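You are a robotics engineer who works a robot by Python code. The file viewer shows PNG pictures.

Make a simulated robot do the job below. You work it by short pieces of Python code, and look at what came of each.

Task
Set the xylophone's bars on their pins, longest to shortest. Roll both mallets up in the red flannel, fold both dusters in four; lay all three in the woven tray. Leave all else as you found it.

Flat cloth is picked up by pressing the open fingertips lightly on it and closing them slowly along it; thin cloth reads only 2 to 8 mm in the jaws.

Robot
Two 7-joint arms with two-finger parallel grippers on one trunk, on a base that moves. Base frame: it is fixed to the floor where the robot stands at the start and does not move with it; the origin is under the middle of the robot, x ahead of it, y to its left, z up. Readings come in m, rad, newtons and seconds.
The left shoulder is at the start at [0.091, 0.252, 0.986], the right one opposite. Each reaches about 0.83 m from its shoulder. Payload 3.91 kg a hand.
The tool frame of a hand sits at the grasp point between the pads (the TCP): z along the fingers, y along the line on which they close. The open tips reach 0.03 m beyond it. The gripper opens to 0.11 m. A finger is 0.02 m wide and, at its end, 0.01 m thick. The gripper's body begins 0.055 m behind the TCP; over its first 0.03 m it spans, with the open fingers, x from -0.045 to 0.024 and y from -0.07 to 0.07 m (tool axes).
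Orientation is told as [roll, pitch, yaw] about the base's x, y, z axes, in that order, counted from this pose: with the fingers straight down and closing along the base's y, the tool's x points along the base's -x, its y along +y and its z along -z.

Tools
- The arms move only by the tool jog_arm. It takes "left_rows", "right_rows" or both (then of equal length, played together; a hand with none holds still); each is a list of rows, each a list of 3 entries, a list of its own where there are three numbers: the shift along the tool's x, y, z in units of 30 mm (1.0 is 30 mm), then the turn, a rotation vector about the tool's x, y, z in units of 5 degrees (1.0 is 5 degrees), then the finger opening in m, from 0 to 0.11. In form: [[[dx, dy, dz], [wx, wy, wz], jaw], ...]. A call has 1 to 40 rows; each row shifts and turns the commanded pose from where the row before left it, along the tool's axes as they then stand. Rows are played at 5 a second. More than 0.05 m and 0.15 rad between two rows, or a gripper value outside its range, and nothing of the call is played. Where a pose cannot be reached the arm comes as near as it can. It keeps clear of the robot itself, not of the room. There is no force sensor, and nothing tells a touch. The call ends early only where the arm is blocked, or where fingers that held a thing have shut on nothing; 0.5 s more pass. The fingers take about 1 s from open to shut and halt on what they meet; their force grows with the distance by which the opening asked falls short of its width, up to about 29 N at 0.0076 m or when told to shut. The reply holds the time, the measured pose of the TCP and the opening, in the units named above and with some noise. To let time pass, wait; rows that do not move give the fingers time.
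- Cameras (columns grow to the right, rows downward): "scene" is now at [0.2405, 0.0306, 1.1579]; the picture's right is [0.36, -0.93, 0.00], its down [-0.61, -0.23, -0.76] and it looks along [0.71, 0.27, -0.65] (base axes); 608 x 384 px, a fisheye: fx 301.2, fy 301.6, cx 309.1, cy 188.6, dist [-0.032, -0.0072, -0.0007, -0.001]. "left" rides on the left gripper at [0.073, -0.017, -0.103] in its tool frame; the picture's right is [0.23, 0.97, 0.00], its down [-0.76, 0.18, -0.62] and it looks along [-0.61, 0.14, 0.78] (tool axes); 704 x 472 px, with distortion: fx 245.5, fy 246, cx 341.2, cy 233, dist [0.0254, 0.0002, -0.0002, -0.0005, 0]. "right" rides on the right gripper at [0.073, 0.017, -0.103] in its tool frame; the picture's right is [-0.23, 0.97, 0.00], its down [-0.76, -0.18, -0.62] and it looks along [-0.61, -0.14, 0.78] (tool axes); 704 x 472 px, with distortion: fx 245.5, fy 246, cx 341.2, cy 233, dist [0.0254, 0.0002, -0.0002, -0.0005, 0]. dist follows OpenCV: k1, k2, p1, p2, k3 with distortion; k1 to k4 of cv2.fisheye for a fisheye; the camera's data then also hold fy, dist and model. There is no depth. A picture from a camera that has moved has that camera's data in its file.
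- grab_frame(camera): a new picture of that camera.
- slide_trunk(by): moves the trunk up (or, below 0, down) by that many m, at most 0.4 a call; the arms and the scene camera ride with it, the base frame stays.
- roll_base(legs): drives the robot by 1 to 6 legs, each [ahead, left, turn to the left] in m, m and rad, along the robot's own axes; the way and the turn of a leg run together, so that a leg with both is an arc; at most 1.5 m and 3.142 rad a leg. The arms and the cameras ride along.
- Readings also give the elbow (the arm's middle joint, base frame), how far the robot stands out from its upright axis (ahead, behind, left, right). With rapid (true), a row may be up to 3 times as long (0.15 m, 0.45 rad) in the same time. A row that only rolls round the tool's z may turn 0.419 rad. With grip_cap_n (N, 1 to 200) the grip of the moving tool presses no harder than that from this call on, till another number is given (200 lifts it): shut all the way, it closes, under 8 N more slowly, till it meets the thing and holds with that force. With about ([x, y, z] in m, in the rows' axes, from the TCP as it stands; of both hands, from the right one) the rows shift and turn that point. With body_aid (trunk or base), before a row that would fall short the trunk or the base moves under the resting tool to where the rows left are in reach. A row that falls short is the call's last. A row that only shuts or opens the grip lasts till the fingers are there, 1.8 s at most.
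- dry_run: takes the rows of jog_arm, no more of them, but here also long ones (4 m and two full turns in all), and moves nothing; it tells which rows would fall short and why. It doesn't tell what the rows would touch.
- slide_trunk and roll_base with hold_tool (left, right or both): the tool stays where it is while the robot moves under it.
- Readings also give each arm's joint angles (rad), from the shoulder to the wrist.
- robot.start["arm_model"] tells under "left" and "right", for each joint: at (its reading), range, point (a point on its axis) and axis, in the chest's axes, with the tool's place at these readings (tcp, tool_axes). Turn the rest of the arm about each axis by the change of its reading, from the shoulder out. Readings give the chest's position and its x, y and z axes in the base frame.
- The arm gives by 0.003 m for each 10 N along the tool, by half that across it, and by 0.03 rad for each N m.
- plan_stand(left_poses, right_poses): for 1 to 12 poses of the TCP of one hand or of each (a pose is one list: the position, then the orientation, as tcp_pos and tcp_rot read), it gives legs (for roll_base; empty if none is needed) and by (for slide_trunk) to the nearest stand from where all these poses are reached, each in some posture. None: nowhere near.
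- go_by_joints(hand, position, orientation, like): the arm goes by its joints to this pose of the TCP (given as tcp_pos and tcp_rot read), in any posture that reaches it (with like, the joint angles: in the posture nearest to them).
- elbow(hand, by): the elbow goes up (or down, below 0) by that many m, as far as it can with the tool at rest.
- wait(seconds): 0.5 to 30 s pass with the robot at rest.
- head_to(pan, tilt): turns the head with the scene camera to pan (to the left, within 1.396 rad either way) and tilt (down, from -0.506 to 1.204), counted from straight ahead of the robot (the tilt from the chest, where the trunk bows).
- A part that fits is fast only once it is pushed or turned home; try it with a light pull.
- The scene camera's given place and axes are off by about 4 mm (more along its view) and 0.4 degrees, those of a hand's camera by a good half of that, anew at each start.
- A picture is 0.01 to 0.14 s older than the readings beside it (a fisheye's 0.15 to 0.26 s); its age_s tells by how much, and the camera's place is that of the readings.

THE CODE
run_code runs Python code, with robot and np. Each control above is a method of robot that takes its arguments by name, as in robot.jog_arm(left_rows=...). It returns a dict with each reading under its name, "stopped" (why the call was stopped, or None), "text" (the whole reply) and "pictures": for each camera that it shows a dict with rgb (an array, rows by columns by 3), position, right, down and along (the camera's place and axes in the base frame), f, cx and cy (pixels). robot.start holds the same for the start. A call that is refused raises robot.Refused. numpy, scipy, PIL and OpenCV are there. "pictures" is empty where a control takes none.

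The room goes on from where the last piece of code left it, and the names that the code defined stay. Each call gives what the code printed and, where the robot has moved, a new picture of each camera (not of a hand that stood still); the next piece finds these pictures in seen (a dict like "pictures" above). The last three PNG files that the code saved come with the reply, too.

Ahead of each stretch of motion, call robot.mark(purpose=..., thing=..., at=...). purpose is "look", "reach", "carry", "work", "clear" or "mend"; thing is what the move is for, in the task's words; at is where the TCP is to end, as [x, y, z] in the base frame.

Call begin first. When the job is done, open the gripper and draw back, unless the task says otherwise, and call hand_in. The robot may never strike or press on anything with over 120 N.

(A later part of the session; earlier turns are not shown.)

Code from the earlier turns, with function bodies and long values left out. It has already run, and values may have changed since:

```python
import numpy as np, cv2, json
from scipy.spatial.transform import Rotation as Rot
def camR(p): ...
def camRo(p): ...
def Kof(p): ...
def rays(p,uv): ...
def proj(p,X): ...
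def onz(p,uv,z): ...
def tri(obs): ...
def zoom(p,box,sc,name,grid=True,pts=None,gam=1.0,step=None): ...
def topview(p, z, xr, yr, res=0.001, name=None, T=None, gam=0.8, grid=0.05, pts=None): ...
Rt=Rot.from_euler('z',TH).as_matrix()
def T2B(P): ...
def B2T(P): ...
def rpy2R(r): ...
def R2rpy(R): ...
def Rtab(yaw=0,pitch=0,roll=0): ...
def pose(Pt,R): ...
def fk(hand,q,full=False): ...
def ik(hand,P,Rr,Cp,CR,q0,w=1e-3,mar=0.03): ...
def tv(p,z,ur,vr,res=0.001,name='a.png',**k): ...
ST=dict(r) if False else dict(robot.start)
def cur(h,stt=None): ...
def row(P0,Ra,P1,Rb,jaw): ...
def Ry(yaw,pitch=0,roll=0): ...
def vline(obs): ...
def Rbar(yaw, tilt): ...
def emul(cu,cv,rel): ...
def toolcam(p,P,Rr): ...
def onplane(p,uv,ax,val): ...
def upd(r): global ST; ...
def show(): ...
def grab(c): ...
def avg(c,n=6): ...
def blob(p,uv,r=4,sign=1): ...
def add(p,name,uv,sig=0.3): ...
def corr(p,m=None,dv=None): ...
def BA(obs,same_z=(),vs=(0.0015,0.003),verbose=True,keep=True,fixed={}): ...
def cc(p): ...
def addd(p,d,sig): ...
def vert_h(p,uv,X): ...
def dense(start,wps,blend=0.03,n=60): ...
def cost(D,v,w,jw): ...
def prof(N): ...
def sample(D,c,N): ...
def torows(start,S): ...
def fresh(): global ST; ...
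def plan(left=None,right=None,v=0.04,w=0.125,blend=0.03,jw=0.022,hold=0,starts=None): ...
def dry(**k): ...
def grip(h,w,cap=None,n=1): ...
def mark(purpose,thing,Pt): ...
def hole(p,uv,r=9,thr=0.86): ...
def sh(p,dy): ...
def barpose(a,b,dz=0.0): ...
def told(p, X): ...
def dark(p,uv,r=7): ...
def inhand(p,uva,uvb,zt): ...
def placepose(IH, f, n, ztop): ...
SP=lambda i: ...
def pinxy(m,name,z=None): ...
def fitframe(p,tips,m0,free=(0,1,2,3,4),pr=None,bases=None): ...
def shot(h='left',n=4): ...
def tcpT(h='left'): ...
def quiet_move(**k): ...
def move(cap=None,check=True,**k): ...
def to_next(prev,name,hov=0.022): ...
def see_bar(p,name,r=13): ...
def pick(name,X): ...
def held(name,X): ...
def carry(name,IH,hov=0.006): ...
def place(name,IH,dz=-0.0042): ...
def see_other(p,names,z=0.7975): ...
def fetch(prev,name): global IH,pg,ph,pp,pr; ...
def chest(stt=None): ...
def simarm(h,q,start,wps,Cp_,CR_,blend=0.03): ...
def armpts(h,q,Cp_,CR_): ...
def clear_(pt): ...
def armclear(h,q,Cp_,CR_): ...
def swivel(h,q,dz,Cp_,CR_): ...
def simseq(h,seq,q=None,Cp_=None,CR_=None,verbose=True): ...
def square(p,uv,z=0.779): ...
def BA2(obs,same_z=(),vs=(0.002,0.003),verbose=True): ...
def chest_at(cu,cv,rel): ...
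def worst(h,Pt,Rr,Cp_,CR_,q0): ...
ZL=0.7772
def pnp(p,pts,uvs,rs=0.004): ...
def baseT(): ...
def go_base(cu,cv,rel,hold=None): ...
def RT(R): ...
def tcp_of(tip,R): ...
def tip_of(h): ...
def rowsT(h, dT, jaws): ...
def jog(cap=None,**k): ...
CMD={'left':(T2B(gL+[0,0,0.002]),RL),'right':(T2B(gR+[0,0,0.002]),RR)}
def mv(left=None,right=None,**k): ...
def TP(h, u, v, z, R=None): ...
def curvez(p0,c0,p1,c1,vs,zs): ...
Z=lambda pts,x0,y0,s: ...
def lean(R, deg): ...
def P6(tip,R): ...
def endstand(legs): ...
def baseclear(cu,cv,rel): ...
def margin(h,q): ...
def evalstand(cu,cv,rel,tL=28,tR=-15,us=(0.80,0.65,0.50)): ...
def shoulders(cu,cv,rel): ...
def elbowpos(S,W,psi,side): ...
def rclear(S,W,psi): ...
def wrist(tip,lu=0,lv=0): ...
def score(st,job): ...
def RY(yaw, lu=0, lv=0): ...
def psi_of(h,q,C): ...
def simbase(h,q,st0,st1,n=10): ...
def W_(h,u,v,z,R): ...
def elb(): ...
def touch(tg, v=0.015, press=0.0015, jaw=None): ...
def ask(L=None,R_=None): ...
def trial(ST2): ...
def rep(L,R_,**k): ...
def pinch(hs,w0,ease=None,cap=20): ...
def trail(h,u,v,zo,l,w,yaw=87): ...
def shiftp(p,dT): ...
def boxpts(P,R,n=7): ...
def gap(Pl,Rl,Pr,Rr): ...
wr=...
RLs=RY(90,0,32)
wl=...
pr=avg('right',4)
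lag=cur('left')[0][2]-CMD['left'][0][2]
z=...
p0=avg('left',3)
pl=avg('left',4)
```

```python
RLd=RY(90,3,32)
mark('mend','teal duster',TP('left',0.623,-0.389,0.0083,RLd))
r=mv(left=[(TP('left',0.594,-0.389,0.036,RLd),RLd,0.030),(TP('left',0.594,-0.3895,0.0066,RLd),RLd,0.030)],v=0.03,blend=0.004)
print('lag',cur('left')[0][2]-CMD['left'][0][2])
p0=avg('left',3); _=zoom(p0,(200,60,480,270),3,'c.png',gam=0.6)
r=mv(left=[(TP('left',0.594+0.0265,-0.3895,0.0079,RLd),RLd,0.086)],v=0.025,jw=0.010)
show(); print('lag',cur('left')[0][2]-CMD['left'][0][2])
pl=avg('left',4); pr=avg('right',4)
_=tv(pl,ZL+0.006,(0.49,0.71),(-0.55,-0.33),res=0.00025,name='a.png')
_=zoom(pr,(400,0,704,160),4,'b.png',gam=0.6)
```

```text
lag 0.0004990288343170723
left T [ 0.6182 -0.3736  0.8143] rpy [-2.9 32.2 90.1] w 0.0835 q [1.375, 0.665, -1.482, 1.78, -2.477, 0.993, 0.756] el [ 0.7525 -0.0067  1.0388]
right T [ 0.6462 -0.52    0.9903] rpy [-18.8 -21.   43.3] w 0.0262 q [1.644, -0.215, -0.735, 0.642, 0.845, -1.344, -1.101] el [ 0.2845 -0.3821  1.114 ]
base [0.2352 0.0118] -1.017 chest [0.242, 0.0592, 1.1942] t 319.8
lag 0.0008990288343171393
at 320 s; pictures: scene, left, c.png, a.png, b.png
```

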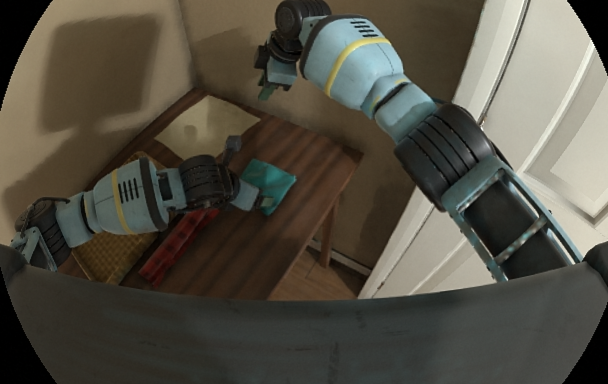

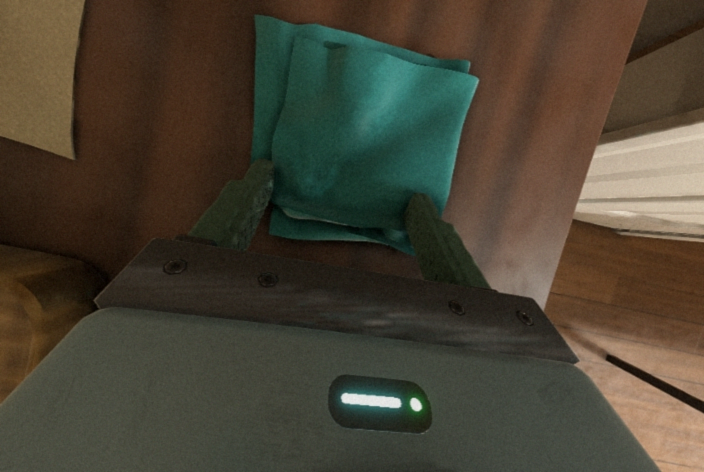

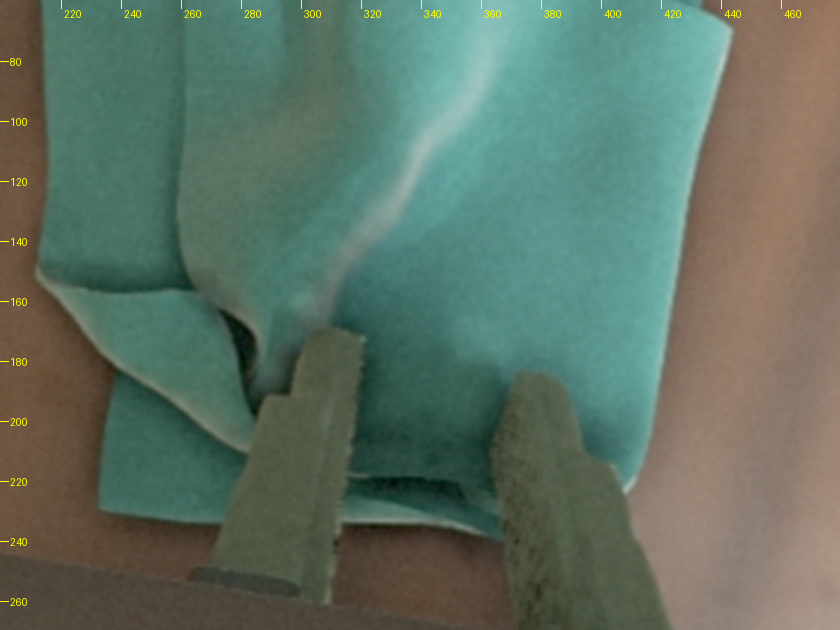

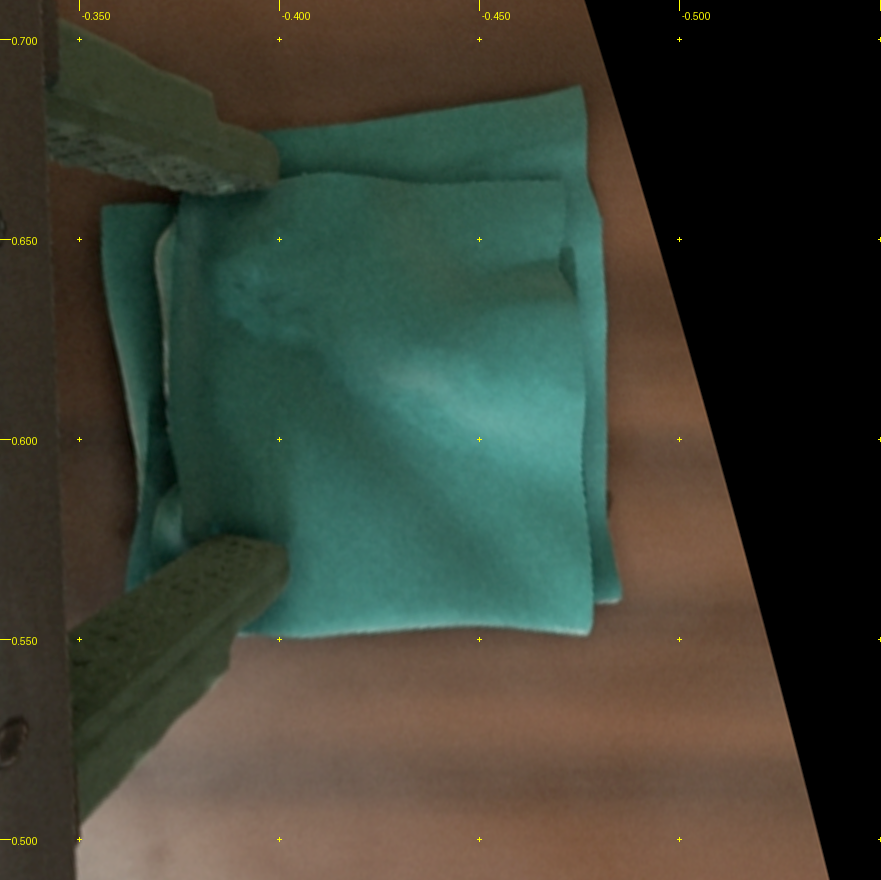

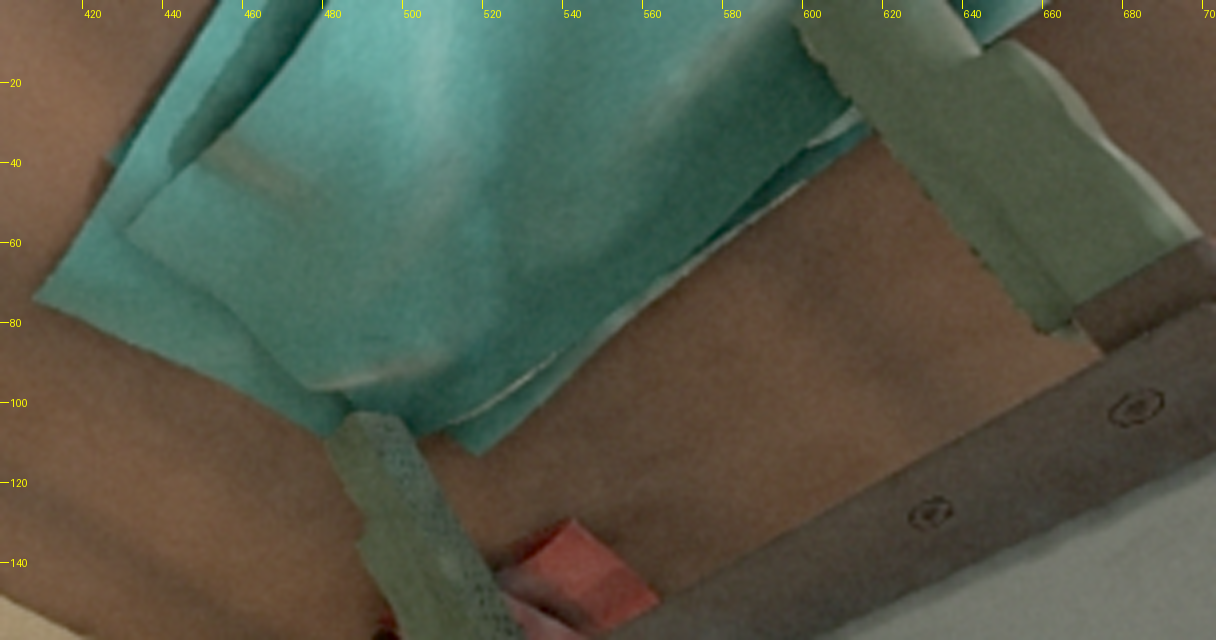

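```python
print([ (k,v) for k,v in ST.items() if 'stand' in k or 'trunk' in k])
L=[W_('left',0.995,-0.507,0.0,RY(0,15)),W_('left',0.93,-0.40,0.0,RY(0,15,15)),W_('left',0.83,-0.385,0.005,RY(90,0,32)),W_('left',0.975,-0.2,0.15,RY(90,25,32))]
Rr_=[W_('right',0.795,-0.494,0.0,RY(0,10)),W_('right',0.83,-0.46,0.0,RY(90,0,0)),W_('right',0.975,-0.275,0.15,RY(90,25,0))]
ask(L,Rr_)
L2_=[W_('left',0.995,-0.507,0.0,RY(0,0))]
R2_=[W_('right',0.87,-0.46,0.0,RY(90,0,0))]
ask(L2_,R2_)
for st in [(0.39,-0.14,-0.75),(0.41,-0.15,-0.8),(0.40,-0.16,-0.78)]: print(st,round(baseclear(*st),3),[s.round(3) for s in shoulders(*st)])
```

```text
[('trunk travel left (down, up)', [-0.445, 0.069]), ('stands out', [0.72, 0.28, 0.5, 0.32])]
legs: None by: None None
legs: None by: None None
(0.39, -0.14, -0.75) 0.09 [array([0.598, 0.011, 1.187]), array([ 0.254, -0.358,  1.187])]
(0.41, -0.15, -0.8) 0.08 [array([ 0.625, -0.01 ,  1.187]), array([ 0.263, -0.361,  1.187])]
(0.4, -0.16, -0.78) 0.077 [array([ 0.612, -0.015,  1.187]), array([ 0.258, -0.374,  1.187])]
at 320 s; pictures: scene
```

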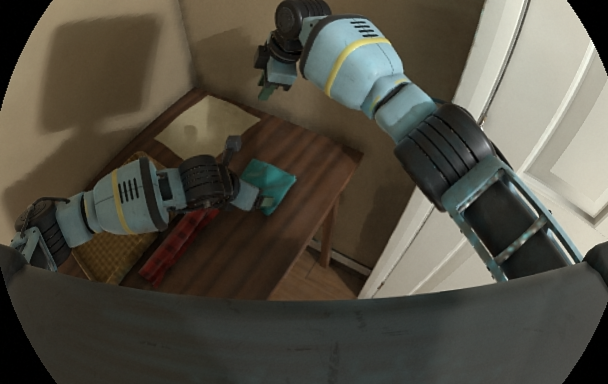

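```python
def tp_(u,v,z,R): return ([u,v,0.777+z],R)
tests={
'f1 15/10':([tp_(0.995,-0.507,0,RY(0,15))],[tp_(0.795,-0.494,0,RY(0,10))]),
'f1 25/20':([tp_(0.995,-0.507,0,RY(0,25))],[tp_(0.795,-0.494,0,RY(0,20))]),
'f1 35/30':([tp_(0.995,-0.507,0,RY(0,35))],[tp_(0.795,-0.494,0,RY(0,30))]),
'L only 0':([tp_(0.995,-0.507,0,RY(0,0))],None),
'L only 15':([tp_(0.995,-0.507,0,RY(0,15))],None),
'L only 25':([tp_(0.995,-0.507,0,RY(0,25))],None),
'f2 .83':([tp_(0.83,-0.385,0.005,RY(90,0,32))],[tp_(0.83,-0.46,0,RY(90,0,0))]),
'R .83':(None,[tp_(0.83,-0.46,0,RY(90,0,0))]),
'R .78':(None,[tp_(0.78,-0.46,0,RY(90,0,0))]),
'R .90':(None,[tp_(0.90,-0.46,0,RY(90,0,0))]),
'R .97':(None,[tp_(0.97,-0.3,0,RY(90,0,0))]),
'tray':([tp_(0.975,-0.2,0.15,RY(90,25,32))],[tp_(0.975,-0.275,0.15,RY(90,25,0))]),
}
for k,(a_,b_) in tests.items():
    print(k,end=': '); ask(a_,b_)
```

```text
f1 15/10: legs: [[0.225, -0.075, 0.0], [0.0, 0.0, 0.262]] by: -0.1 [ 0.29  -0.219 -0.755]
f1 25/20: legs: [[0.225, -0.075, 0.0], [0.0, 0.0, 0.262]] by: -0.1 [ 0.29  -0.219 -0.755]
f1 35/30: legs: [[0.225, -0.075, 0.0], [0.0, 0.0, 0.262]] by: -0.1 [ 0.29  -0.219 -0.755]
L only 0: legs: [[0.15, -0.075, 0.0], [0.0, 0.0, -0.524]] by: -0.2 [ 0.25  -0.155 -1.541]
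L only 15: legs: [[0.15, -0.075, 0.0], [0.0, 0.0, -0.524]] by: -0.2 [ 0.25  -0.155 -1.541]
L only 25: legs: [[0.15, -0.075, 0.0], [0.0, 0.0, -0.262]] by: -0.2 [ 0.25  -0.155 -1.279]
f2 .83: legs: [[0.225, 0.075, 0.0], [0.0, 0.0, 0.524]] by: 0.0 [ 0.417 -0.14  -0.493]
R .83: legs: [[0.075, 0.0, 0.0], [0.0, 0.0, 1.047]] by: -0.1 [ 0.275 -0.052  0.03 ]
R .78: legs: [[0.225, 0.075, 0.0], [0.0, 0.0, 0.524]] by: 0.0 [ 0.417 -0.14  -0.493]
R .90: legs: [[0.075, 0.075, 0.0], [0.0, 0.0, 1.047]] by: -0.2 [ 0.338 -0.013  0.03 ]
R .97: legs: [[0.15, 0.15, 0.0], [0.0, 0.0, 1.047]] by: 0.0 [ 0.442 -0.037  0.03 ]
tray: legs: [[0.15, 0.075, 0.0], [0.0, 0.0, 1.047]] by: -0.2 [ 0.378 -0.076  0.03 ]
at 320 s; pictures: scene
```

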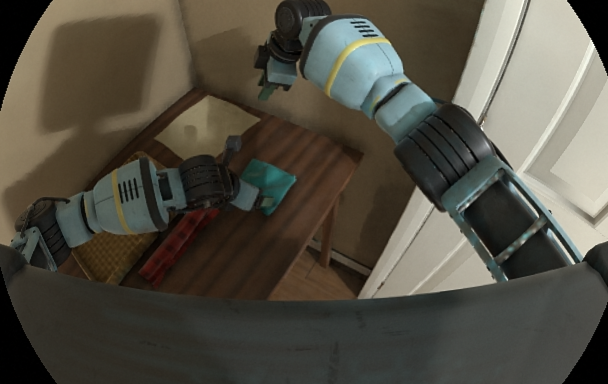

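```python
print('chest axes',np.round(ST['chest axes'],3),ST['chest position'],ST['robot x, y, heading'])
def campose(h,Pt,R):
    s=1 if h=='right' else -1
    p=dict(pr if h=='right' else pl); P=T2B(Pt)
    p['position']=P+R@np.array([0.073,0.017*s,-0.103]); 
    ri=np.array([-0.23*s,0.97,0]); dn=np.array([-0.76,-0.18*s,-0.62]); al=np.array([-0.61,-0.14*s,0.78])
    for k,x in(('right',ri),('down',dn),('along',al)): p[k]=R@x/np.linalg.norm(x)
    return p
cu,cv,rel=baseT(); Rrob=Rot.from_euler('z',rel).as_matrix()
def inrobot(p,uv,y):
    d=Rrob.T@Rt.T@rays(p,np.array([uv],float))[0]; o=Rrob.T@(B2T(p['position'])-np.array([cu,cv,0])); t=(y-o[1])/d[1]; return (o+t*d).round(3)
pA=campose('right',[0.5715,-0.4507,0.8068],RY(72,8,0)); pB=campose('right',[0.5944,-0.4535,0.8059],RY(80,14,0))
for nm,p,uvs in (('A',pA,[(605,258),(640,270),(704,322),(605,315),(655,365),(704,420)]),('B',pB,[(628,319),(660,355),(704,405),(620,350)])):
    o=Rrob.T@(B2T(p['position'])-np.array([cu,cv,0])); print(nm,'cam in robot',o.round(3))
    for uv in uvs: print(uv,[inrobot(p,uv,y) for y in(-0.08,0.0)])
print(robot.start['text'][:1500])
```

```text
chest axes [[ 0.7   -0.615 -0.364]
 [ 0.66   0.751  0.   ]
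 [ 0.273 -0.24   0.932]] [0.242, 0.0592, 1.1942] [0.2212, 0.0808, -0.717]
A cam in robot [ 0.597 -0.036  0.903]
(605, 258) [array([ 0.819, -0.08 ,  1.049]), array([0.417, 0.   , 0.786])]
(640, 270) [array([ 0.879, -0.08 ,  1.066]), array([0.369, 0.   , 0.772])]
(704, 322) [array([ 0.908, -0.08 ,  1.031]), array([0.346, 0.   , 0.8  ])]
(605, 315) [array([ 0.747, -0.08 ,  0.977]), array([0.476, 0.   , 0.844])]
(655, 365) [array([ 0.759, -0.08 ,  0.959]), array([0.466, 0.   , 0.858])]
(704, 420) [array([ 0.764, -0.08 ,  0.942]), array([0.463, 0.   , 0.872])]
B cam in robot [ 0.615 -0.021  0.899]
(628, 319) [array([ 0.991, -0.08 ,  1.098]), array([0.482, 0.   , 0.828])]
(660, 355) [array([ 1.025, -0.08 ,  1.074]), array([0.47 , 0.   , 0.837])]
(704, 405) [array([ 1.063, -0.08 ,  1.043]), array([0.456, 0.   , 0.848])]
(620, 350) [array([ 0.897, -0.08 ,  1.026]), array([0.515, 0.   , 0.854])]
time: 0.0
left_tcp_pos: [0.4249, 0.397, 1.0283]
left_tcp_rot: [-0.005, 0.007, 0.0]
left_gripper_width: 0.1101
left_joint angles: [2.937, 1.22, -1.723, 1.852, -1.154, 2.007, -2.433]
left_elbow: [0.1999, 0.5541, 1.0781]
right_tcp_pos: [0.3675, 0.0015, 0.9322]
right_tcp_rot: [-0.002, 0.005, -0.004]
right_gripper_width: 0.1101
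right_joint angles: [2.443, 0.23, -1.363, 1.988, 1.897, -1.712, 1.808]
right_elbow: [0.411, -0.2991, 1.07]
trunk travel left (down, up): [-0.245, 0.269]
robot x, y, heading: [-0.0016, -0.0005, -0.001]
stands out: [0.48, 0.32, 0.62, 0.36]
chest position: [0.0744, 0.0, 0.9984]
chest axes: [[0.8042, 0.0, -0.5944], [0.0, 1.0, 0.0], [0.5944, 0.0, 0.8042]]
head pan, tilt: [0.367, 0.709]
at 320 s; pictures: none, as the robot has not moved
```

```python
for nm,a_,b_ in [('both 1.0',[tp_(1.0,0.0,0,RY(0,0))],[tp_(1.0,-0.3,0,RY(0,0))]),
 ('both 1.05',[tp_(1.05,0.05,0,RY(0,0))],[tp_(1.05,-0.35,0,RY(0,0))]),
 ('both 1.15',[tp_(1.15,0.05,0.1,RY(0,0))],[tp_(1.15,-0.35,0.1,RY(0,0))]),
 ('both 1.25',[tp_(1.25,0.05,0.1,RY(0,0))],[tp_(1.25,-0.35,0.1,RY(0,0))]),
 ('high 1.05',[tp_(1.05,0.05,0.3,RY(0,0))],[tp_(1.05,-0.35,0.3,RY(0,0))]),
 ('high 1.12',[tp_(1.12,0.05,0.3,RY(0,0))],[tp_(1.12,-0.35,0.3,RY(0,0))]),
 ('L1+R.80',[tp_(0.995,-0.507,0,RY(0,25))],[tp_(0.80,-0.46,0,RY(90,0,0))]),
 ('L1+R.76',[tp_(0.995,-0.507,0,RY(0,30))],[tp_(0.76,-0.46,0,RY(90,0,0))]),
 ('L.95+R.83',[tp_(0.95,-0.45,0,RY(0,25))],[tp_(0.83,-0.46,0,RY(90,0,0))]),
 ('f2+tray',[tp_(0.83,-0.385,0.005,RY(90,0,32)),tp_(0.96,-0.2,0.15,RY(90,28,32))],[tp_(0.83,-0.46,0,RY(90,0,0)),tp_(0.96,-0.275,0.15,RY(90,28,0))]),
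 ]:
    print(nm,end=': '); ask(a_,b_)
```

```text
both 1.0: legs: [[0.225, 0.075, 0.0], [0.0, 0.0, 1.047]] by: -0.1 [ 0.417 -0.14   0.03 ]
both 1.05: legs: [[0.225, 0.075, 0.0], [0.0, 0.0, 1.047]] by: -0.1 [ 0.417 -0.14   0.03 ]
both 1.15: legs: None by: None None
both 1.25: legs: None by: None None
high 1.05: legs: [[0.3, 0.075, 0.0], [0.0, 0.0, 1.047]] by: 0.0 [ 0.457 -0.204  0.03 ]
high 1.12: legs: None by: None None
L1+R.80: legs: None by: None None
L1+R.76: legs: [[0.3, 0.0, 0.0], [0.0, 0.0, 0.524]] by: 0.0 [ 0.393 -0.243 -0.493]
L.95+R.83: legs: [[0.3, 0.0, 0.0], [0.0, 0.0, 0.524]] by: 0.0 [ 0.393 -0.243 -0.493]
f2+tray: legs: [[0.225, 0.075, 0.0], [0.0, 0.0, 0.524]] by: 0.0 [ 0.417 -0.14  -0.493]
at 320 s; pictures: scene
```

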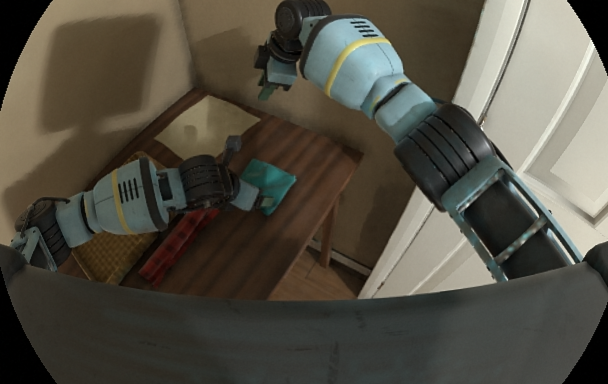

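```python
for nm,a_,b_ in [('back 0.9',None,[tp_(-0.9,0.0,0.1,RY(0,0))]),
 ('back 1.2',None,[tp_(-1.2,0.0,0.1,RY(0,0))]),
 ('back 1.6',None,[tp_(-1.6,0.0,0.1,RY(0,0))]),
 ('left 1.3',[tp_(0.0,1.3,0.1,RY(0,0))],None),
 ('left 1.6',[tp_(0.0,1.6,0.1,RY(0,0))],None),
 ('door .9',[tp_(0.4,-0.9,0.1,RY(0,0))],[tp_(0.0,-0.9,0.1,RY(0,0))]),
 ('door 1.0',[tp_(0.4,-1.0,0.1,RY(0,0))],[tp_(0.0,-1.0,0.1,RY(0,0))]),
 ('door 1.1',[tp_(0.4,-1.1,0.1,RY(0,0))],[tp_(0.0,-1.1,0.1,RY(0,0))]),
 ('door 1.2',[tp_(0.4,-1.2,0.1,RY(0,0))],[tp_(0.0,-1.2,0.1,RY(0,0))]),
 ('far 1.2 one',None,[tp_(1.2,-0.1,0.3,RY(0,0))]),
 ('far 1.35 one',None,[tp_(1.35,-0.1,0.3,RY(0,0))]),
 ('far 1.5 one',None,[tp_(1.5,-0.1,0.3,RY(0,0))]),
 ]:
    print(nm,end=': '); ask(a_,b_)
```

```text
back 0.9: legs: [[-0.3, -0.375, 0.0]] by: 0.0 [-0.242  0.07  -1.017]
back 1.2: legs: [[-0.6, -0.525, 0.0]] by: 0.0 [-0.527  0.246 -1.017]
back 1.6: legs: [[-0.825, -0.9, 0.0]] by: 0.0 [-0.964  0.24  -1.017]
left 1.3: legs: [[-0.825, 0.0, 0.0]] by: 0.0 [-0.199  0.714 -1.017]
left 1.6: legs: [[-1.05, 0.225, 0.0]] by: 0.0 [-0.126  1.023 -1.017]
door .9: legs: [[0.9, -0.6, 0.0]] by: -0.3 [ 0.198 -1.069 -1.017]
door 1.0: legs: [[0.6, -0.9, 0.0], [0.0, 0.0, 0.262]] by: 0.0 [-0.215 -0.972 -0.755]
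door 1.1: legs: [[0.6, -0.9, 0.0]] by: 0.0 [-0.215 -0.972 -1.017]
door 1.2: legs: [[0.675, -0.75, 0.0]] by: 0.0 [-0.048 -0.957 -1.017]
far 1.2 one: legs: None by: None None
far 1.35 one: legs: None by: None None
far 1.5 one: legs: None by: None None
at 320 s; pictures: scene
```

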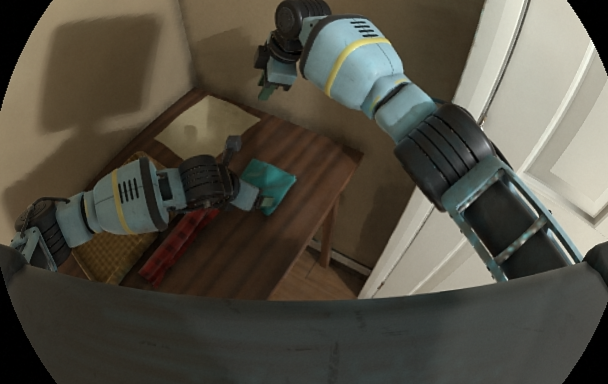

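```python
def probe(st,rad=0.58):
    SL,SR=shoulders(*st); L=[];R_=[]
    for S,out,sg in((SL,L,1),(SR,R_,-1)):
        for a in (-15,45,95,125):
            an=st[2]+sg*np.radians(a); p=S+rad*np.array([np.cos(an),np.sin(an),0]); out.append(([p[0],p[1],1.187-0.25],RY(np.degrees(an)+sg*0,0,0)))
    print(np.round(st,3),end=' -> '); ask(L,R_)
def grid(a,l,k):
    u,v,r_=baseT(); d=Rot.from_euler('z',r_).apply([a,l,0]); return (u+d[0],v+d[1],r_+k*0.2618)
for g in [(0,0,0),(0.075,0,0),(0.15,0,0),(0.225,0,0),(0.15,0,1),(0.225,0,1),(0.15,0.075,1),(0.225,0.075,1),(0.225,-0.075,1),(0.225,0,2),(0.225,0.075,2),(0.15,0.075,2),(0.075,0.075,2)]:
    probe(grid(*g))
```

```text
[ 0.235  0.012 -1.017] -> legs: [] by: -0.1 [ 0.235  0.012 -1.017]
[ 0.275 -0.052 -1.017] -> legs: [[0.075, 0.0, 0.0]] by: -0.1 [ 0.275 -0.052 -1.017]
[ 0.314 -0.116 -1.017] -> legs: [[0.15, 0.0, 0.0]] by: 0.0 [ 0.314 -0.116 -1.017]
[ 0.354 -0.18  -1.017] -> legs: None by: None None
[ 0.314 -0.116 -0.755] -> legs: [[0.15, 0.0, 0.0], [0.0, 0.0, 0.262]] by: -0.1 [ 0.314 -0.116 -0.755]
[ 0.354 -0.18  -0.755] -> legs: [[0.225, 0.0, 0.0], [0.0, 0.0, 0.262]] by: 0.0 [ 0.354 -0.18  -0.755]
[ 0.378 -0.076 -0.755] -> legs: [[0.15, 0.075, 0.0], [0.0, 0.0, 0.262]] by: 0.0 [ 0.378 -0.076 -0.755]
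[ 0.417 -0.14  -0.755] -> legs: None by: None None
[ 0.29  -0.219 -0.755] -> legs: [[0.225, -0.075, 0.0], [0.0, 0.0, 0.262]] by: -0.1 [ 0.29  -0.219 -0.755]
[ 0.354 -0.18  -0.493] -> legs: [[0.225, 0.0, 0.0], [0.0, 0.0, 0.524]] by: -0.1 [ 0.354 -0.18  -0.493]
[ 0.417 -0.14  -0.493] -> legs: [[0.225, 0.075, 0.0], [0.0, 0.0, 0.524]] by: 0.0 [ 0.417 -0.14  -0.493]
[ 0.378 -0.076 -0.493] -> legs: [[0.15, 0.075, 0.0], [0.0, 0.0, 0.524]] by: 0.0 [ 0.378 -0.076 -0.493]
[ 0.338 -0.013 -0.493] -> legs: [[0.075, 0.075, 0.0], [0.0, 0.0, 0.524]] by: -0.1 [ 0.338 -0.013 -0.493]
at 320 s; pictures: scene
```

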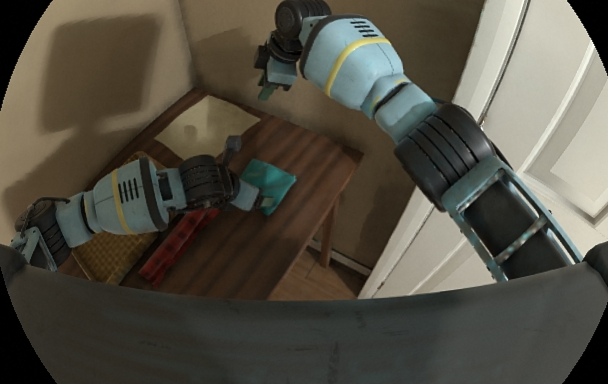

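```python
S1=(0.382,-0.16,-0.71); b0=baseT(); print(b0,[s.round(3) for s in shoulders(*S1)],baseclear(*S1))
def pre(Pt,R,s_from=b0,s_to=S1):
    # pose now that rides to (Pt,R) when the base goes from s_from to s_to
    Q=Rot.from_euler('z',s_from[2]-s_to[2]).as_matrix()
    return np.array([s_from[0],s_from[1],0])+Q@(np.array(Pt)-np.array([s_to[0],s_to[1],0])), Q@R
RL1=RY(-2,28); RR1=RY(-2,20)
hl=pre(TP('left',0.965,-0.495,0.085,RL1),RL1); hr=pre(TP('right',0.775,-0.485,0.09,RR1),RR1); print(hl[0],hr[0])
C0=chest(); C1=chest_at(*S1); print('chest check',np.abs(chest_at(*b0)[0]-C0[0]).max())
wl=[(TP('left',0.625,-0.383,0.045,RY(88,3,30)),RY(88,3,30)),(TP('left',0.70,-0.385,0.08,RY(45,15,15)),RY(45,15,15)),hl]
wr=[(TP('right',0.59,-0.49,0.16,RY(20,24,0)),RY(20,24,0)),hr]
ql=simseq('left',wl); qr=simseq('right',wr+[-0.05]); print('psi',psi_of('right',qr,C0))
for s in np.linspace(0,1,6):
    st=np.array(b0)*(1-s)+np.array(S1)*s; C=chest_at(*st); print(st.round(2),'clear R %.3f L %.3f'%(armclear('right',qr,*C),armclear('left',ql,*C)))
R2l=RY(90,0,32); R2r=RY(90,0,0)
SL=[W_('left',0.995,-0.507,0,RL1),W_('left',0.97,-0.51,0.14,RL1),W_('left',0.935,-0.385,0.01,RY(-2,25,15)),W_('left',0.90,-0.36,0.08,RY(40,12,25)),W_('left',0.83,-0.39,0.005,R2l),W_('left',0.83,-0.39,0.19,R2l),W_('left',0.97,-0.20,0.19,RY(90,28,32)),W_('left',0.97,-0.20,0.13,RY(90,28,32)),W_('left',0.865,-0.20,0.02,RY(90,20,32))]
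SR=[W_('right',0.795,-0.494,0,RR1),W_('right',0.77,-0.50,0.14,RR1),W_('right',0.735,-0.375,0.01,RY(-2,20,15)),W_('right',0.76,-0.45,0.08,RY(40,10,0)),W_('right',0.83,-0.465,0.0,R2r),W_('right',0.83,-0.465,0.19,R2r),W_('right',0.97,-0.275,0.19,RY(90,28,0)),W_('right',0.97,-0.275,0.13,RY(90,28,0)),W_('right',0.865,-0.275,0.02,RY(90,20,0))]
_=simseq('left',SL,ql,*C1); _=simseq('right',SR,qr,*C1)
print([gap(a[0],a[1],b[0],b[1])[0] for a,b in zip(SL,SR)])
print({h:[np.round(j['range'],2).tolist() for j in robot.start['arm_model'][h]['joints']] if 'joints' in robot.start['arm_model'][h] else list(robot.start['arm_model'][h].keys()) for h in('left','right')})
```

```text
(np.float64(0.23519846409282028), np.float64(0.01182211860786064), -1.017) [array([ 0.583, -0.001,  1.187]), array([ 0.255, -0.383,  1.187])] 0.07431332109561281
[ 0.6764 -0.4795  0.8916] [ 0.5019 -0.4137  0.8921]
chest check 0.0015028472489668765
l [ 0.623 -0.368  0.851] q [ 1.45  0.7  -1.47  1.84 -2.37  1.08  0.7 ] el [ 0.76 -0.01  1.06] clear 0.264 err 0.000
l [ 0.692 -0.378  0.888] q [ 1.74  0.61 -1.65  1.65 -2.12  1.31 -0.16] el [ 0.76 -0.05  1.13] clear 0.260 err 0.000
l [ 0.676 -0.479  0.892] q [ 1.85  0.17 -1.85  1.08 -2.01  1.33 -1.41] el [ 0.67 -0.17  1.15] clear 0.141 err 0.000
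r [ 0.578 -0.49   0.961] q [ 1.39 -0.03 -0.73  1.19  0.76 -1.58 -0.59] el [ 0.22 -0.4   1.03] clear 0.042 err 0.000
r [ 0.502 -0.414  0.892] q [ 1.03  0.03 -0.74  1.67  0.46 -1.76  0.2 ] el [ 0.17 -0.35  0.94] clear 0.042 err 0.000
r elbow q [ 0.85 -0.24 -0.44  1.67  0.08 -1.86 -0.15] el [ 0.21 -0.26  0.91] clear 0.131 err 0.000
psi 0.3447930978697407
[ 0.24  0.01 -1.02] clear R 0.133 L 0.142
[ 0.26 -0.02 -0.96] clear R 0.132 L 0.131
[ 0.29 -0.06 -0.89] clear R 0.126 L 0.121
[ 0.32 -0.09 -0.83] clear R 0.114 L 0.113
[ 0.35 -0.13 -0.77] clear R 0.097 L 0.106
[ 0.38 -0.16 -0.71] clear R 0.075 L 0.100
l [ 0.981 -0.507  0.807] q [ 1.67 -0.02 -1.87  0.6  -2.02  1.13 -1.6 ] el [ 0.8  -0.23  1.09] clear 0.086 err 0.000
l [ 0.956 -0.51   0.947] q [ 1.93  0.13 -1.81  1.03 -1.95  1.4  -1.48] el [ 0.85 -0.21  1.18] clear 0.083 err 0.000
l [ 0.922 -0.378  0.816] q [ 1.74  0.6  -1.92  1.7  -2.38  1.11 -0.97] el [ 0.9  -0.06  1.12] clear 0.083 err 0.000
l [ 0.894 -0.348  0.887] q [ 1.69  0.87 -1.66  1.98 -2.22  1.04 -0.41] el [0.91 0.03 1.12] clear 0.116 err 0.000
l [ 0.83  -0.374  0.811] q [ 1.36  0.79 -1.5   1.88 -2.27  0.84  0.36] el [0.89 0.02 1.05] clear 0.117 err 0.000
l [ 0.83  -0.374  0.996] q [ 1.67  0.86 -1.34  2.11 -1.92  1.16  0.4 ] el [0.91 0.02 1.13] clear 0.116 err 0.000
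l [ 0.956 -0.186  0.993] q [ 1.58  1.47 -1.38  2.35 -2.32  1.01  0.36] el [0.84 0.21 1.17] clear 0.116 err 0.000
l [ 0.956 -0.186  0.933] q [ 1.46  1.43 -1.47  2.29 -2.53  0.91  0.47] el [0.85 0.2  1.15] clear 0.168 err 0.000
l [ 0.855 -0.185  0.824] q [ 0.53  1.24 -0.85  2.33 -2.84  0.93  0.49] el [0.81 0.21 1.06] clear 0.168 err 0.000
r [ 0.785 -0.494  0.802] q [ 0.8  -0.21 -0.44  1.44  0.09 -1.58 -0.18] el [ 0.43 -0.43  0.9 ] clear 0.074 err 0.000
r [ 0.76  -0.5    0.942] q [ 0.95 -0.2  -0.43  1.73  0.17 -1.99 -0.1 ] el [ 0.46 -0.45  0.93] clear 0.065 err 0.000
r [ 0.725 -0.368  0.811] q [ 0.61 -0.17 -0.9   1.75 -0.23 -1.72  0.13] el [ 0.38 -0.39  0.88] clear 0.065 err 0.000
r [ 0.755 -0.45   0.883] q [ 0.98 -0.11 -0.7   1.61  0.34 -1.96 -0.57] el [ 0.45 -0.48  0.93] clear 0.054 err 0.000
r [ 0.83  -0.465  0.804] q [ 1.29 -0.25 -0.89  0.8   0.55 -1.6  -1.49] el [ 0.52 -0.48  1.01] clear 0.053 err 0.000
r [ 0.83  -0.465  0.994] q [ 1.54 -0.21 -0.85  1.07  0.77 -1.99 -1.34] el [ 0.54 -0.51  1.08] clear 0.059 err 0.000
r [ 0.956 -0.275  0.99 ] q [ 1.81 -0.38 -1.52  0.91  1.11 -1.18 -0.84] el [ 0.58 -0.46  1.15] clear 0.059 err 0.047
r [ 0.956 -0.275  0.93 ] q [ 1.66 -0.38 -1.51  0.88  0.97 -1.14 -0.86] el [ 0.57 -0.46  1.11] clear 0.075 err 0.054
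r [ 0.855 -0.275  0.822] q [ 1.5  -0.32 -1.65  1.1   0.91 -1.19 -0.75] el [ 0.55 -0.46  1.05] clear 0.073 err 0.000
[np.float64(0.029), np.float64(0.029), np.float64(0.036), np.float64(0.047), np.float64(0.006), np.float64(0.006), np.float64(0.002), np.float64(0.002), np.float64(0.003)]
{'left': ['at', 'range', 'point', 'axis', 'slides', 'tcp', 'tool_axes'], 'right': ['at', 'range', 'point', 'axis', 'slides', 'tcp', 'tool_axes']}
at 320 s; pictures: none, as the robot has not moved
```

```python
S1=(0.34,-0.138,-0.87); S2=(0.40,-0.135,-0.5)
print([s.round(3) for s in shoulders(*S1)],baseclear(*S1),[s.round(3) for s in shoulders(*S2)],baseclear(*S2))
RL1=RY(-2,30); RR1=RY(-2,24)
hl=pre(TP('left',0.965,-0.49,0.08,RL1),RL1,b0,S1); hr=pre(TP('right',0.775,-0.485,0.08,RR1),RR1,b0,S1); print(hl[0],hr[0])
C1=chest_at(*S1); C2=chest_at(*S2)
wl=[(TP('left',0.625,-0.383,0.04,RY(88,3,30)),RY(88,3,30)),(TP('left',0.72,-0.38,0.075,RY(45,15,15)),RY(45,15,15)),hl]
wr=[(TP('right',0.635,-0.49,0.16,RY(20,26,0)),RY(20,26,0)),hr]
ql=simseq('left',wl); qr=simseq('right',wr); print('psi',psi_of('right',qr,C0))
for s in np.linspace(0,1,6):
    st=np.array(b0)*(1-s)+np.array(S1)*s; C=chest_at(*st); print(st.round(2),'clear R %.3f L %.3f'%(armclear('right',qr,*C),armclear('left',ql,*C)))
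SL=[W_('left',0.995,-0.507,0,RL1),W_('left',0.99,-0.51,0.14,RL1),W_('left',0.985,-0.385,0.01,RY(-2,28,12)),W_('left',0.93,-0.35,0.08,RY(50,12,28))]
SR=[W_('right',0.795,-0.494,0,RR1),W_('right',0.79,-0.50,0.14,RR1),W_('right',0.785,-0.375,0.01,RY(-2,28,0)),W_('right',0.79,-0.44,0.08,RY(50,22,0))]
ql=simseq('left',SL,ql,*C1); qr=simseq('right',SR,qr,*C1)
print([gap(a[0],a[1],b[0],b[1])[0] for a,b in zip(SL,SR)])
ql=simbase('left',ql,S1,S2); qr=simbase('right',qr,S1,S2)
SL=[W_('left',0.885,-0.39,0.005,R2l),W_('left',0.885,-0.39,0.19,R2l),W_('left',0.97,-0.20,0.19,RY(90,22,32)),W_('left',0.97,-0.20,0.13,RY(90,22,32)),W_('left',0.865,-0.20,0.02,RY(90,20,32))]
SR=[W_('right',0.885,-0.465,0.0,R2r),W_('right',0.885,-0.465,0.19,R2r),W_('right',0.97,-0.275,0.19,RY(90,22,0)),W_('right',0.97,-0.275,0.13,RY(90,22,0)),W_('right',0.865,-0.275,0.02,RY(90,20,0))]
_=simseq('left',SL,ql,*C2); _=simseq('right',SR,qr,*C2)
print(robot.start['arm_model']['right']['range'],robot.start['arm_model']['left']['range'])
```

```text
[array([ 0.564, -0.013,  1.187]), array([ 0.179, -0.338,  1.187])] 0.04445788735907846 [array([0.564, 0.063, 1.187]), array([ 0.322, -0.38 ,  1.187])] 0.0741992924296988
[ 0.7872 -0.4257  0.8861] [ 0.6027 -0.3934  0.8813]
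l [ 0.623 -0.368  0.846] q [ 1.45  0.69 -1.48  1.84 -2.38  1.07  0.7 ] el [ 0.76 -0.01  1.06] clear 0.265 err 0.000
l [ 0.712 -0.373  0.883] q [ 1.74  0.65 -1.66  1.63 -2.12  1.27 -0.2 ] el [ 0.77 -0.04  1.13] clear 0.258 err 0.000
l [ 0.787 -0.426  0.886] q [ 1.85  0.37 -1.87  1.12 -2.04  1.31 -1.39] el [ 0.72 -0.12  1.15] clear 0.181 err 0.000
r [ 0.622 -0.49   0.961] q [ 1.47 -0.14 -0.74  0.96  0.75 -1.45 -0.64] el [ 0.26 -0.38  1.06] clear 0.061 err 0.000
r [ 0.603 -0.393  0.881] q [ 1.15 -0.16 -0.81  1.3   0.47 -1.52  0.05] el [ 0.23 -0.33  0.97] clear 0.062 err 0.000
psi 26.222957071513974
[ 0.24  0.01 -1.02] clear R 0.127 L 0.183
[ 0.26 -0.02 -0.99] clear R 0.104 L 0.167
[ 0.28 -0.05 -0.96] clear R 0.080 L 0.151
[ 0.3  -0.08 -0.93] clear R 0.054 L 0.135
[ 0.32 -0.11 -0.9 ] clear R 0.040 L 0.120
[ 0.34 -0.14 -0.87] clear R 0.034 L 0.105
l [ 0.98  -0.507  0.806] q [ 1.68  0.18 -1.87  0.63 -2.03  1.1  -1.58] el [ 0.79 -0.24  1.09] clear 0.086 err 0.000
l [ 0.975 -0.51   0.946] q [ 1.93  0.32 -1.82  0.98 -1.97  1.35 -1.54] el [ 0.83 -0.21  1.17] clear 0.083 err 0.000
l [ 0.971 -0.38   0.816] q [ 1.75  0.76 -1.91  1.53 -2.31  1.04 -1.13] el [ 0.89 -0.07  1.13] clear 0.083 err 0.000
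l [ 0.924 -0.336  0.886] q [ 1.67  1.13 -1.65  1.9  -2.14  0.87 -0.37] el [0.89 0.05 1.14] clear 0.134 err 0.000
r [ 0.783 -0.494  0.801] q [ 1.13 -0.2  -0.83  1.01  0.45 -1.26 -0.03] el [ 0.4  -0.46  0.97] clear 0.034 err 0.000
r [ 0.778 -0.5    0.941] q [ 1.27 -0.19 -0.75  1.27  0.52 -1.61  0.05] el [ 0.41 -0.49  1.  ] clear 0.036 err 0.000
r [ 0.771 -0.375  0.81 ] q [ 0.96 -0.24 -0.98  1.3   0.29 -1.33  0.21] el [ 0.38 -0.42  0.93] clear 0.036 err 0.000
r [ 0.779 -0.44   0.882] q [ 1.29 -0.15 -1.07  1.25  0.65 -1.45 -0.63] el [ 0.41 -0.49  1.  ] clear 0.032 err 0.000
[np.float64(0.032), np.float64(0.031), np.float64(0.041), np.float64(0.067)]
l base q [ 1.7   0.55 -1.65  1.7  -2.13  0.95 -0.4 ] el [0.89 0.05 1.11] clear 0.133 err 0.000 psi -90
r base q [ 1.05  0.41 -0.89  1.94  0.64 -1.65 -0.34] el [ 0.45 -0.58  0.95] clear 0.004 err 0.000 psi 46
l [ 0.885 -0.374  0.811] q [ 1.46  0.43 -1.52  1.49 -2.01  0.82  0.02] el [0.86 0.03 1.04] clear 0.138 err 0.000
l [ 0.885 -0.374  0.996] q [ 1.74  0.5  -1.39  1.71 -1.81  1.12  0.13] el [0.89 0.03 1.13] clear 0.135 err 0.000
l [ 0.959 -0.185  0.994] q [ 1.69  1.06 -1.42  2.14 -2.15  1.07  0.22] el [0.86 0.22 1.14] clear 0.134 err 0.000
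l [ 0.959 -0.185  0.934] q [ 1.58  1.04 -1.47  2.09 -2.3   0.96  0.26] el [0.85 0.21 1.12] clear 0.147 err 0.000
l [ 0.855 -0.185  0.824] q [ 1.28  0.96 -1.57  2.2  -2.77  0.98  0.56] el [0.84 0.2  1.05] clear 0.147 err 0.000
r [ 0.885 -0.465  0.804] q [ 1.39  0.05 -1.1   0.91  0.88 -1.54 -1.34] el [ 0.58 -0.51  1.02] clear 0.004 err 0.000
r [ 0.885 -0.465  0.994] q [ 1.62  0.1  -0.98  1.15  1.02 -1.91 -1.22] el [ 0.6  -0.54  1.1 ] clear 0.042 err 0.000
r [ 0.959 -0.275  0.992] q [ 1.59 -0.23 -1.09  1.11  0.76 -1.57 -0.95] el [ 0.64 -0.44  1.09] clear 0.042 err 0.000
r [ 0.959 -0.275  0.932] q [ 1.51 -0.22 -1.15  1.07  0.71 -1.46 -0.95] el [ 0.63 -0.43  1.06] clear 0.096 err 0.000
r [ 0.855 -0.275  0.822] q [ 1.24  0.01 -1.29  1.47  0.58 -1.47 -0.77] el [ 0.56 -0.48  0.98] clear 0.090 err 0.000
[[-1.15192, 2.96706], [-0.40143, 2.56563], [-2.56563, 2.56563], [0.03491, 2.51327], [-2.86234, 2.86234], [-2.00713, 2.00713], [-3.00197, 3.00197]] [[-1.15192, 2.96706], [-0.40143, 2.56563], [-2.56563, 2.56563], [0.03491, 2.51327], [-2.86234, 2.86234], [-2.00713, 2.00713], [-3.00197, 3.00197]]
at 320 s; pictures: none, as the robot has not moved
```

```python
def simall(dz,verbose=True):
    ql=simseq('left',wl,verbose=False); qr=simseq('right',wr+[dz],verbose=False); print('psi',psi_of('right',qr,C0))
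    print('ride',[round(armclear('right',qr,*chest_at(*(np.array(b0)*(1-s)+np.array(S1)*s))),3) for s in np.linspace(0,1,5)])
    SL=[W_('left',0.995,-0.507,0,RL1),W_('left',0.99,-0.51,0.14,RL1),W_('left',0.985,-0.385,0.01,RY(-2,28,12)),W_('left',0.94,-0.33,0.08,RY(60,8,30))]
    SR=[W_('right',0.795,-0.494,0,RR1),W_('right',0.79,-0.50,0.14,RR1),W_('right',0.785,-0.375,0.01,RY(-2,28,0)),W_('right',0.835,-0.45,0.07,RY(50,22,0))]
    ql=simseq('left',SL,ql,*C1,verbose=False); qr=simseq('right',SR,qr,*C1)
    print([gap(a[0],a[1],b[0],b[1])[0] for a,b in zip(SL,SR)])
    ql=simbase('left',ql,S1,S2); qr=simbase('right',qr,S1,S2)
    SR=[W_('right',0.885,-0.465,0.0,R2r),W_('right',0.885,-0.465,0.12,RY(90,4,0)),W_('right',0.90,-0.43,0.19,RY(90,12,0)),W_('right',0.97,-0.275,0.19,RY(90,22,0)),W_('right',0.97,-0.275,0.13,RY(90,22,0)),W_('right',0.865,-0.275,0.02,RY(90,20,0))]
    _=simseq('right',SR,qr,*C2)
simall(-0.025); simall(-0.035)
```

```text
psi -0.609526785815717
ride [np.float64(0.172), np.float64(0.157), np.float64(0.139), np.float64(0.118), np.float64(0.093)]
r [ 0.783 -0.494  0.801] q [ 1.   -0.37 -0.46  1.01  0.11 -1.33 -0.26] el [ 0.41 -0.41  0.96] clear 0.091 err 0.000
r [ 0.778 -0.5    0.941] q [ 1.14 -0.38 -0.45  1.27  0.17 -1.69 -0.19] el [ 0.43 -0.43  0.99] clear 0.082 err 0.000
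r [ 0.771 -0.375  0.81 ] q [ 0.79 -0.38 -0.73  1.3   0.05 -1.37 -0.02] el [ 0.38 -0.36  0.92] clear 0.082 err 0.000
r [ 0.824 -0.45   0.872] q [ 1.26 -0.38 -0.78  0.91  0.4  -1.39 -0.88] el [ 0.45 -0.44  1.01] clear 0.081 err 0.000
[np.float64(0.032), np.float64(0.031), np.float64(0.041), np.float64(0.079)]
l base q [ 1.69  0.63 -1.64  1.7  -2.01  0.87 -0.37] el [0.89 0.08 1.11] clear 0.125 err 0.000 psi -90
r base q [ 0.92  0.14 -0.6   1.74  0.39 -1.72 -0.67] el [ 0.48 -0.5   0.92] clear 0.066 err 0.000 psi 24
r [ 0.885 -0.465  0.804] q [ 1.28 -0.02 -0.81  0.91  0.6  -1.63 -1.44] el [ 0.58 -0.49  1.  ] clear 0.073 err 0.000
r [ 0.883 -0.465  0.924] q [ 1.36  0.04 -0.74  1.22  0.65 -1.88 -1.35] el [ 0.58 -0.51  1.02] clear 0.072 err 0.000
r [ 0.894 -0.43   0.993] q [ 1.4  -0.   -0.71  1.36  0.64 -1.93 -1.25] el [ 0.59 -0.51  1.04] clear 0.072 err 0.000
r [ 0.959 -0.275  0.992] q [ 1.45 -0.32 -0.84  1.11  0.47 -1.67 -1.09] el [ 0.63 -0.4   1.06] clear 0.079 err 0.000
r [ 0.959 -0.275  0.932] q [ 1.36 -0.31 -0.89  1.07  0.44 -1.56 -1.1 ] el [ 0.62 -0.4   1.03] clear 0.096 err 0.000
r [ 0.855 -0.275  0.822] q [ 1.03 -0.08 -1.03  1.47  0.34 -1.58 -0.99] el [ 0.53 -0.44  0.94] clear 0.095 err 0.000
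psi -0.609526785815717
ride [np.float64(0.172), np.float64(0.157), np.float64(0.139), np.float64(0.118), np.float64(0.093)]
r [ 0.783 -0.494  0.801] q [ 1.   -0.37 -0.46  1.01  0.11 -1.33 -0.26] el [ 0.41 -0.41  0.96] clear 0.091 err 0.000
r [ 0.778 -0.5    0.941] q [ 1.14 -0.38 -0.45  1.27  0.17 -1.69 -0.19] el [ 0.43 -0.43  0.99] clear 0.082 err 0.000
r [ 0.771 -0.375  0.81 ] q [ 0.79 -0.38 -0.73  1.3   0.05 -1.37 -0.02] el [ 0.38 -0.36  0.92] clear 0.082 err 0.000
r [ 0.824 -0.45   0.872] q [ 1.26 -0.38 -0.78  0.91  0.4  -1.39 -0.88] el [ 0.45 -0.44  1.01] clear 0.081 err 0.000
[np.float64(0.032), np.float64(0.031), np.float64(0.041), np.float64(0.079)]
l base q [ 1.69  0.63 -1.64  1.7  -2.01  0.87 -0.37] el [0.89 0.08 1.11] clear 0.125 err 0.000 psi -90
r base q [ 0.92  0.14 -0.6   1.74  0.39 -1.72 -0.67] el [ 0.48 -0.5   0.92] clear 0.066 err 0.000 psi 24
r [ 0.885 -0.465  0.804] q [ 1.28 -0.02 -0.81  0.91  0.6  -1.63 -1.44] el [ 0.58 -0.49  1.  ] clear 0.073 err 0.000
r [ 0.883 -0.465  0.924] q [ 1.36  0.04 -0.74  1.22  0.65 -1.88 -1.35] el [ 0.58 -0.51  1.02] clear 0.072 err 0.000
r [ 0.894 -0.43   0.993] q [ 1.4  -0.   -0.71  1.36  0.64 -1.93 -1.25] el [ 0.59 -0.51  1.04] clear 0.072 err 0.000
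r [ 0.959 -0.275  0.992] q [ 1.45 -0.32 -0.84  1.11  0.47 -1.67 -1.09] el [ 0.63 -0.4   1.06] clear 0.079 err 0.000
r [ 0.959 -0.275  0.932] q [ 1.36 -0.31 -0.89  1.07  0.44 -1.56 -1.1 ] el [ 0.62 -0.4   1.03] clear 0.096 err 0.000
r [ 0.855 -0.275  0.822] q [ 1.03 -0.08 -1.03  1.47  0.34 -1.58 -0.99] el [ 0.53 -0.44  0.94] clear 0.095 err 0.000
at 320 s; pictures: none, as the robot has not moved
```

```python
def poses_of(h,rows,start=None):
    P,R=start or (CMD[h] if CMD.get(h) is not None else cur(h)); out=[]
    for d,w_,j in rows:
        P=P+R@(np.array(d)*0.03); R=R@Rot.from_rotvec(np.radians(np.array(w_)*5)).as_matrix(); out.append((B2T(P),R))
    return out
def gaps(**k):
    st={h:CMD[h] for h in('left','right') if CMD.get(h) is not None}
    rows=plan(starts=st,**k); A=poses_of('left',rows['left_rows']); B=poses_of('right',rows['right_rows'])
    g=[float(gap(a[0],a[1],b[0],b[1])[0]) for a,b in zip(A,B)]; print('gaps',g); return A,B
wl=[(TP('left',0.622,-0.386,0.035,RY(89,3,31)),RY(89,3,31),0.086),(TP('left',0.72,-0.375,0.075,RY(50,14,17)),RY(50,14,17),0.05),(hl[0],hl[1],0.03)]
wr=[(TP('right',0.63,-0.505,0.175,RY(15,26,0)),RY(15,26,0),0.027),(hr[0],hr[1],0.027)]
_=gaps(left=wl,right=wr,v=0.05,w=0.14,blend=0.02); _=dry(left=wl,right=wr,v=0.05,w=0.14,blend=0.02)
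```

```text
gaps [0.071, 0.055, 0.045, 0.038, 0.033, 0.03, 0.028, 0.028, 0.028, 0.024, 0.02, 0.016, 0.014, 0.012, 0.012, 0.018, 0.021]
17 rows: every row is in reach
at 320 s; pictures: scene
```

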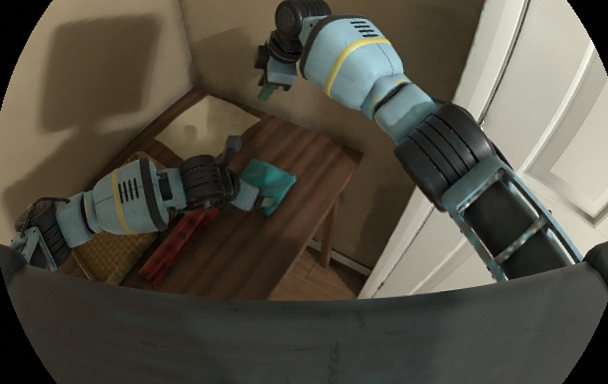

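```python
hr=pre(TP('right',0.765,-0.485,0.08,RR1),RR1,b0,S1)
wr=[(TP('right',0.615,-0.50,0.175,RY(15,26,0)),RY(15,26,0),0.027),(hr[0],hr[1],0.027)]
mark('reach','beige duster',hl[0])
r=mv(left=wl,right=wr,v=0.05,w=0.14,blend=0.02)
show(); elb()
pl=avg('left',4); pr=avg('right',4); ps=avg('scene',4)
_=tv(pr,0.774+0.004,(0.50,0.80),(-0.60,-0.30),res=0.0004,name='a.png')
_=tv(pl,ZL,(0.72,1.10),(-0.68,-0.30),res=0.0004,name='b.png')
```

```text
left T [ 0.7867 -0.4256  0.8869] rpy [  1.2 -29.8 -11. ] w 0.0294 q [1.85, 0.375, -1.864, 1.121, -2.046, 1.309, -1.398] el [ 0.7208 -0.1204  1.15  ]
right T [ 0.5934 -0.3907  0.8813] rpy [  0.7 -23.9 -10.6] w 0.0262 q [1.148, -0.12, -0.843, 1.347, 0.497, -1.524, 0.089] el [ 0.224  -0.3382  0.9679]
base [0.2352 0.0118] -1.017 chest [0.2418, 0.0594, 1.195] t 323.7
psi 29 clear 0.121
at 324 s; pictures: scene, right, left, a.png, b.png
```

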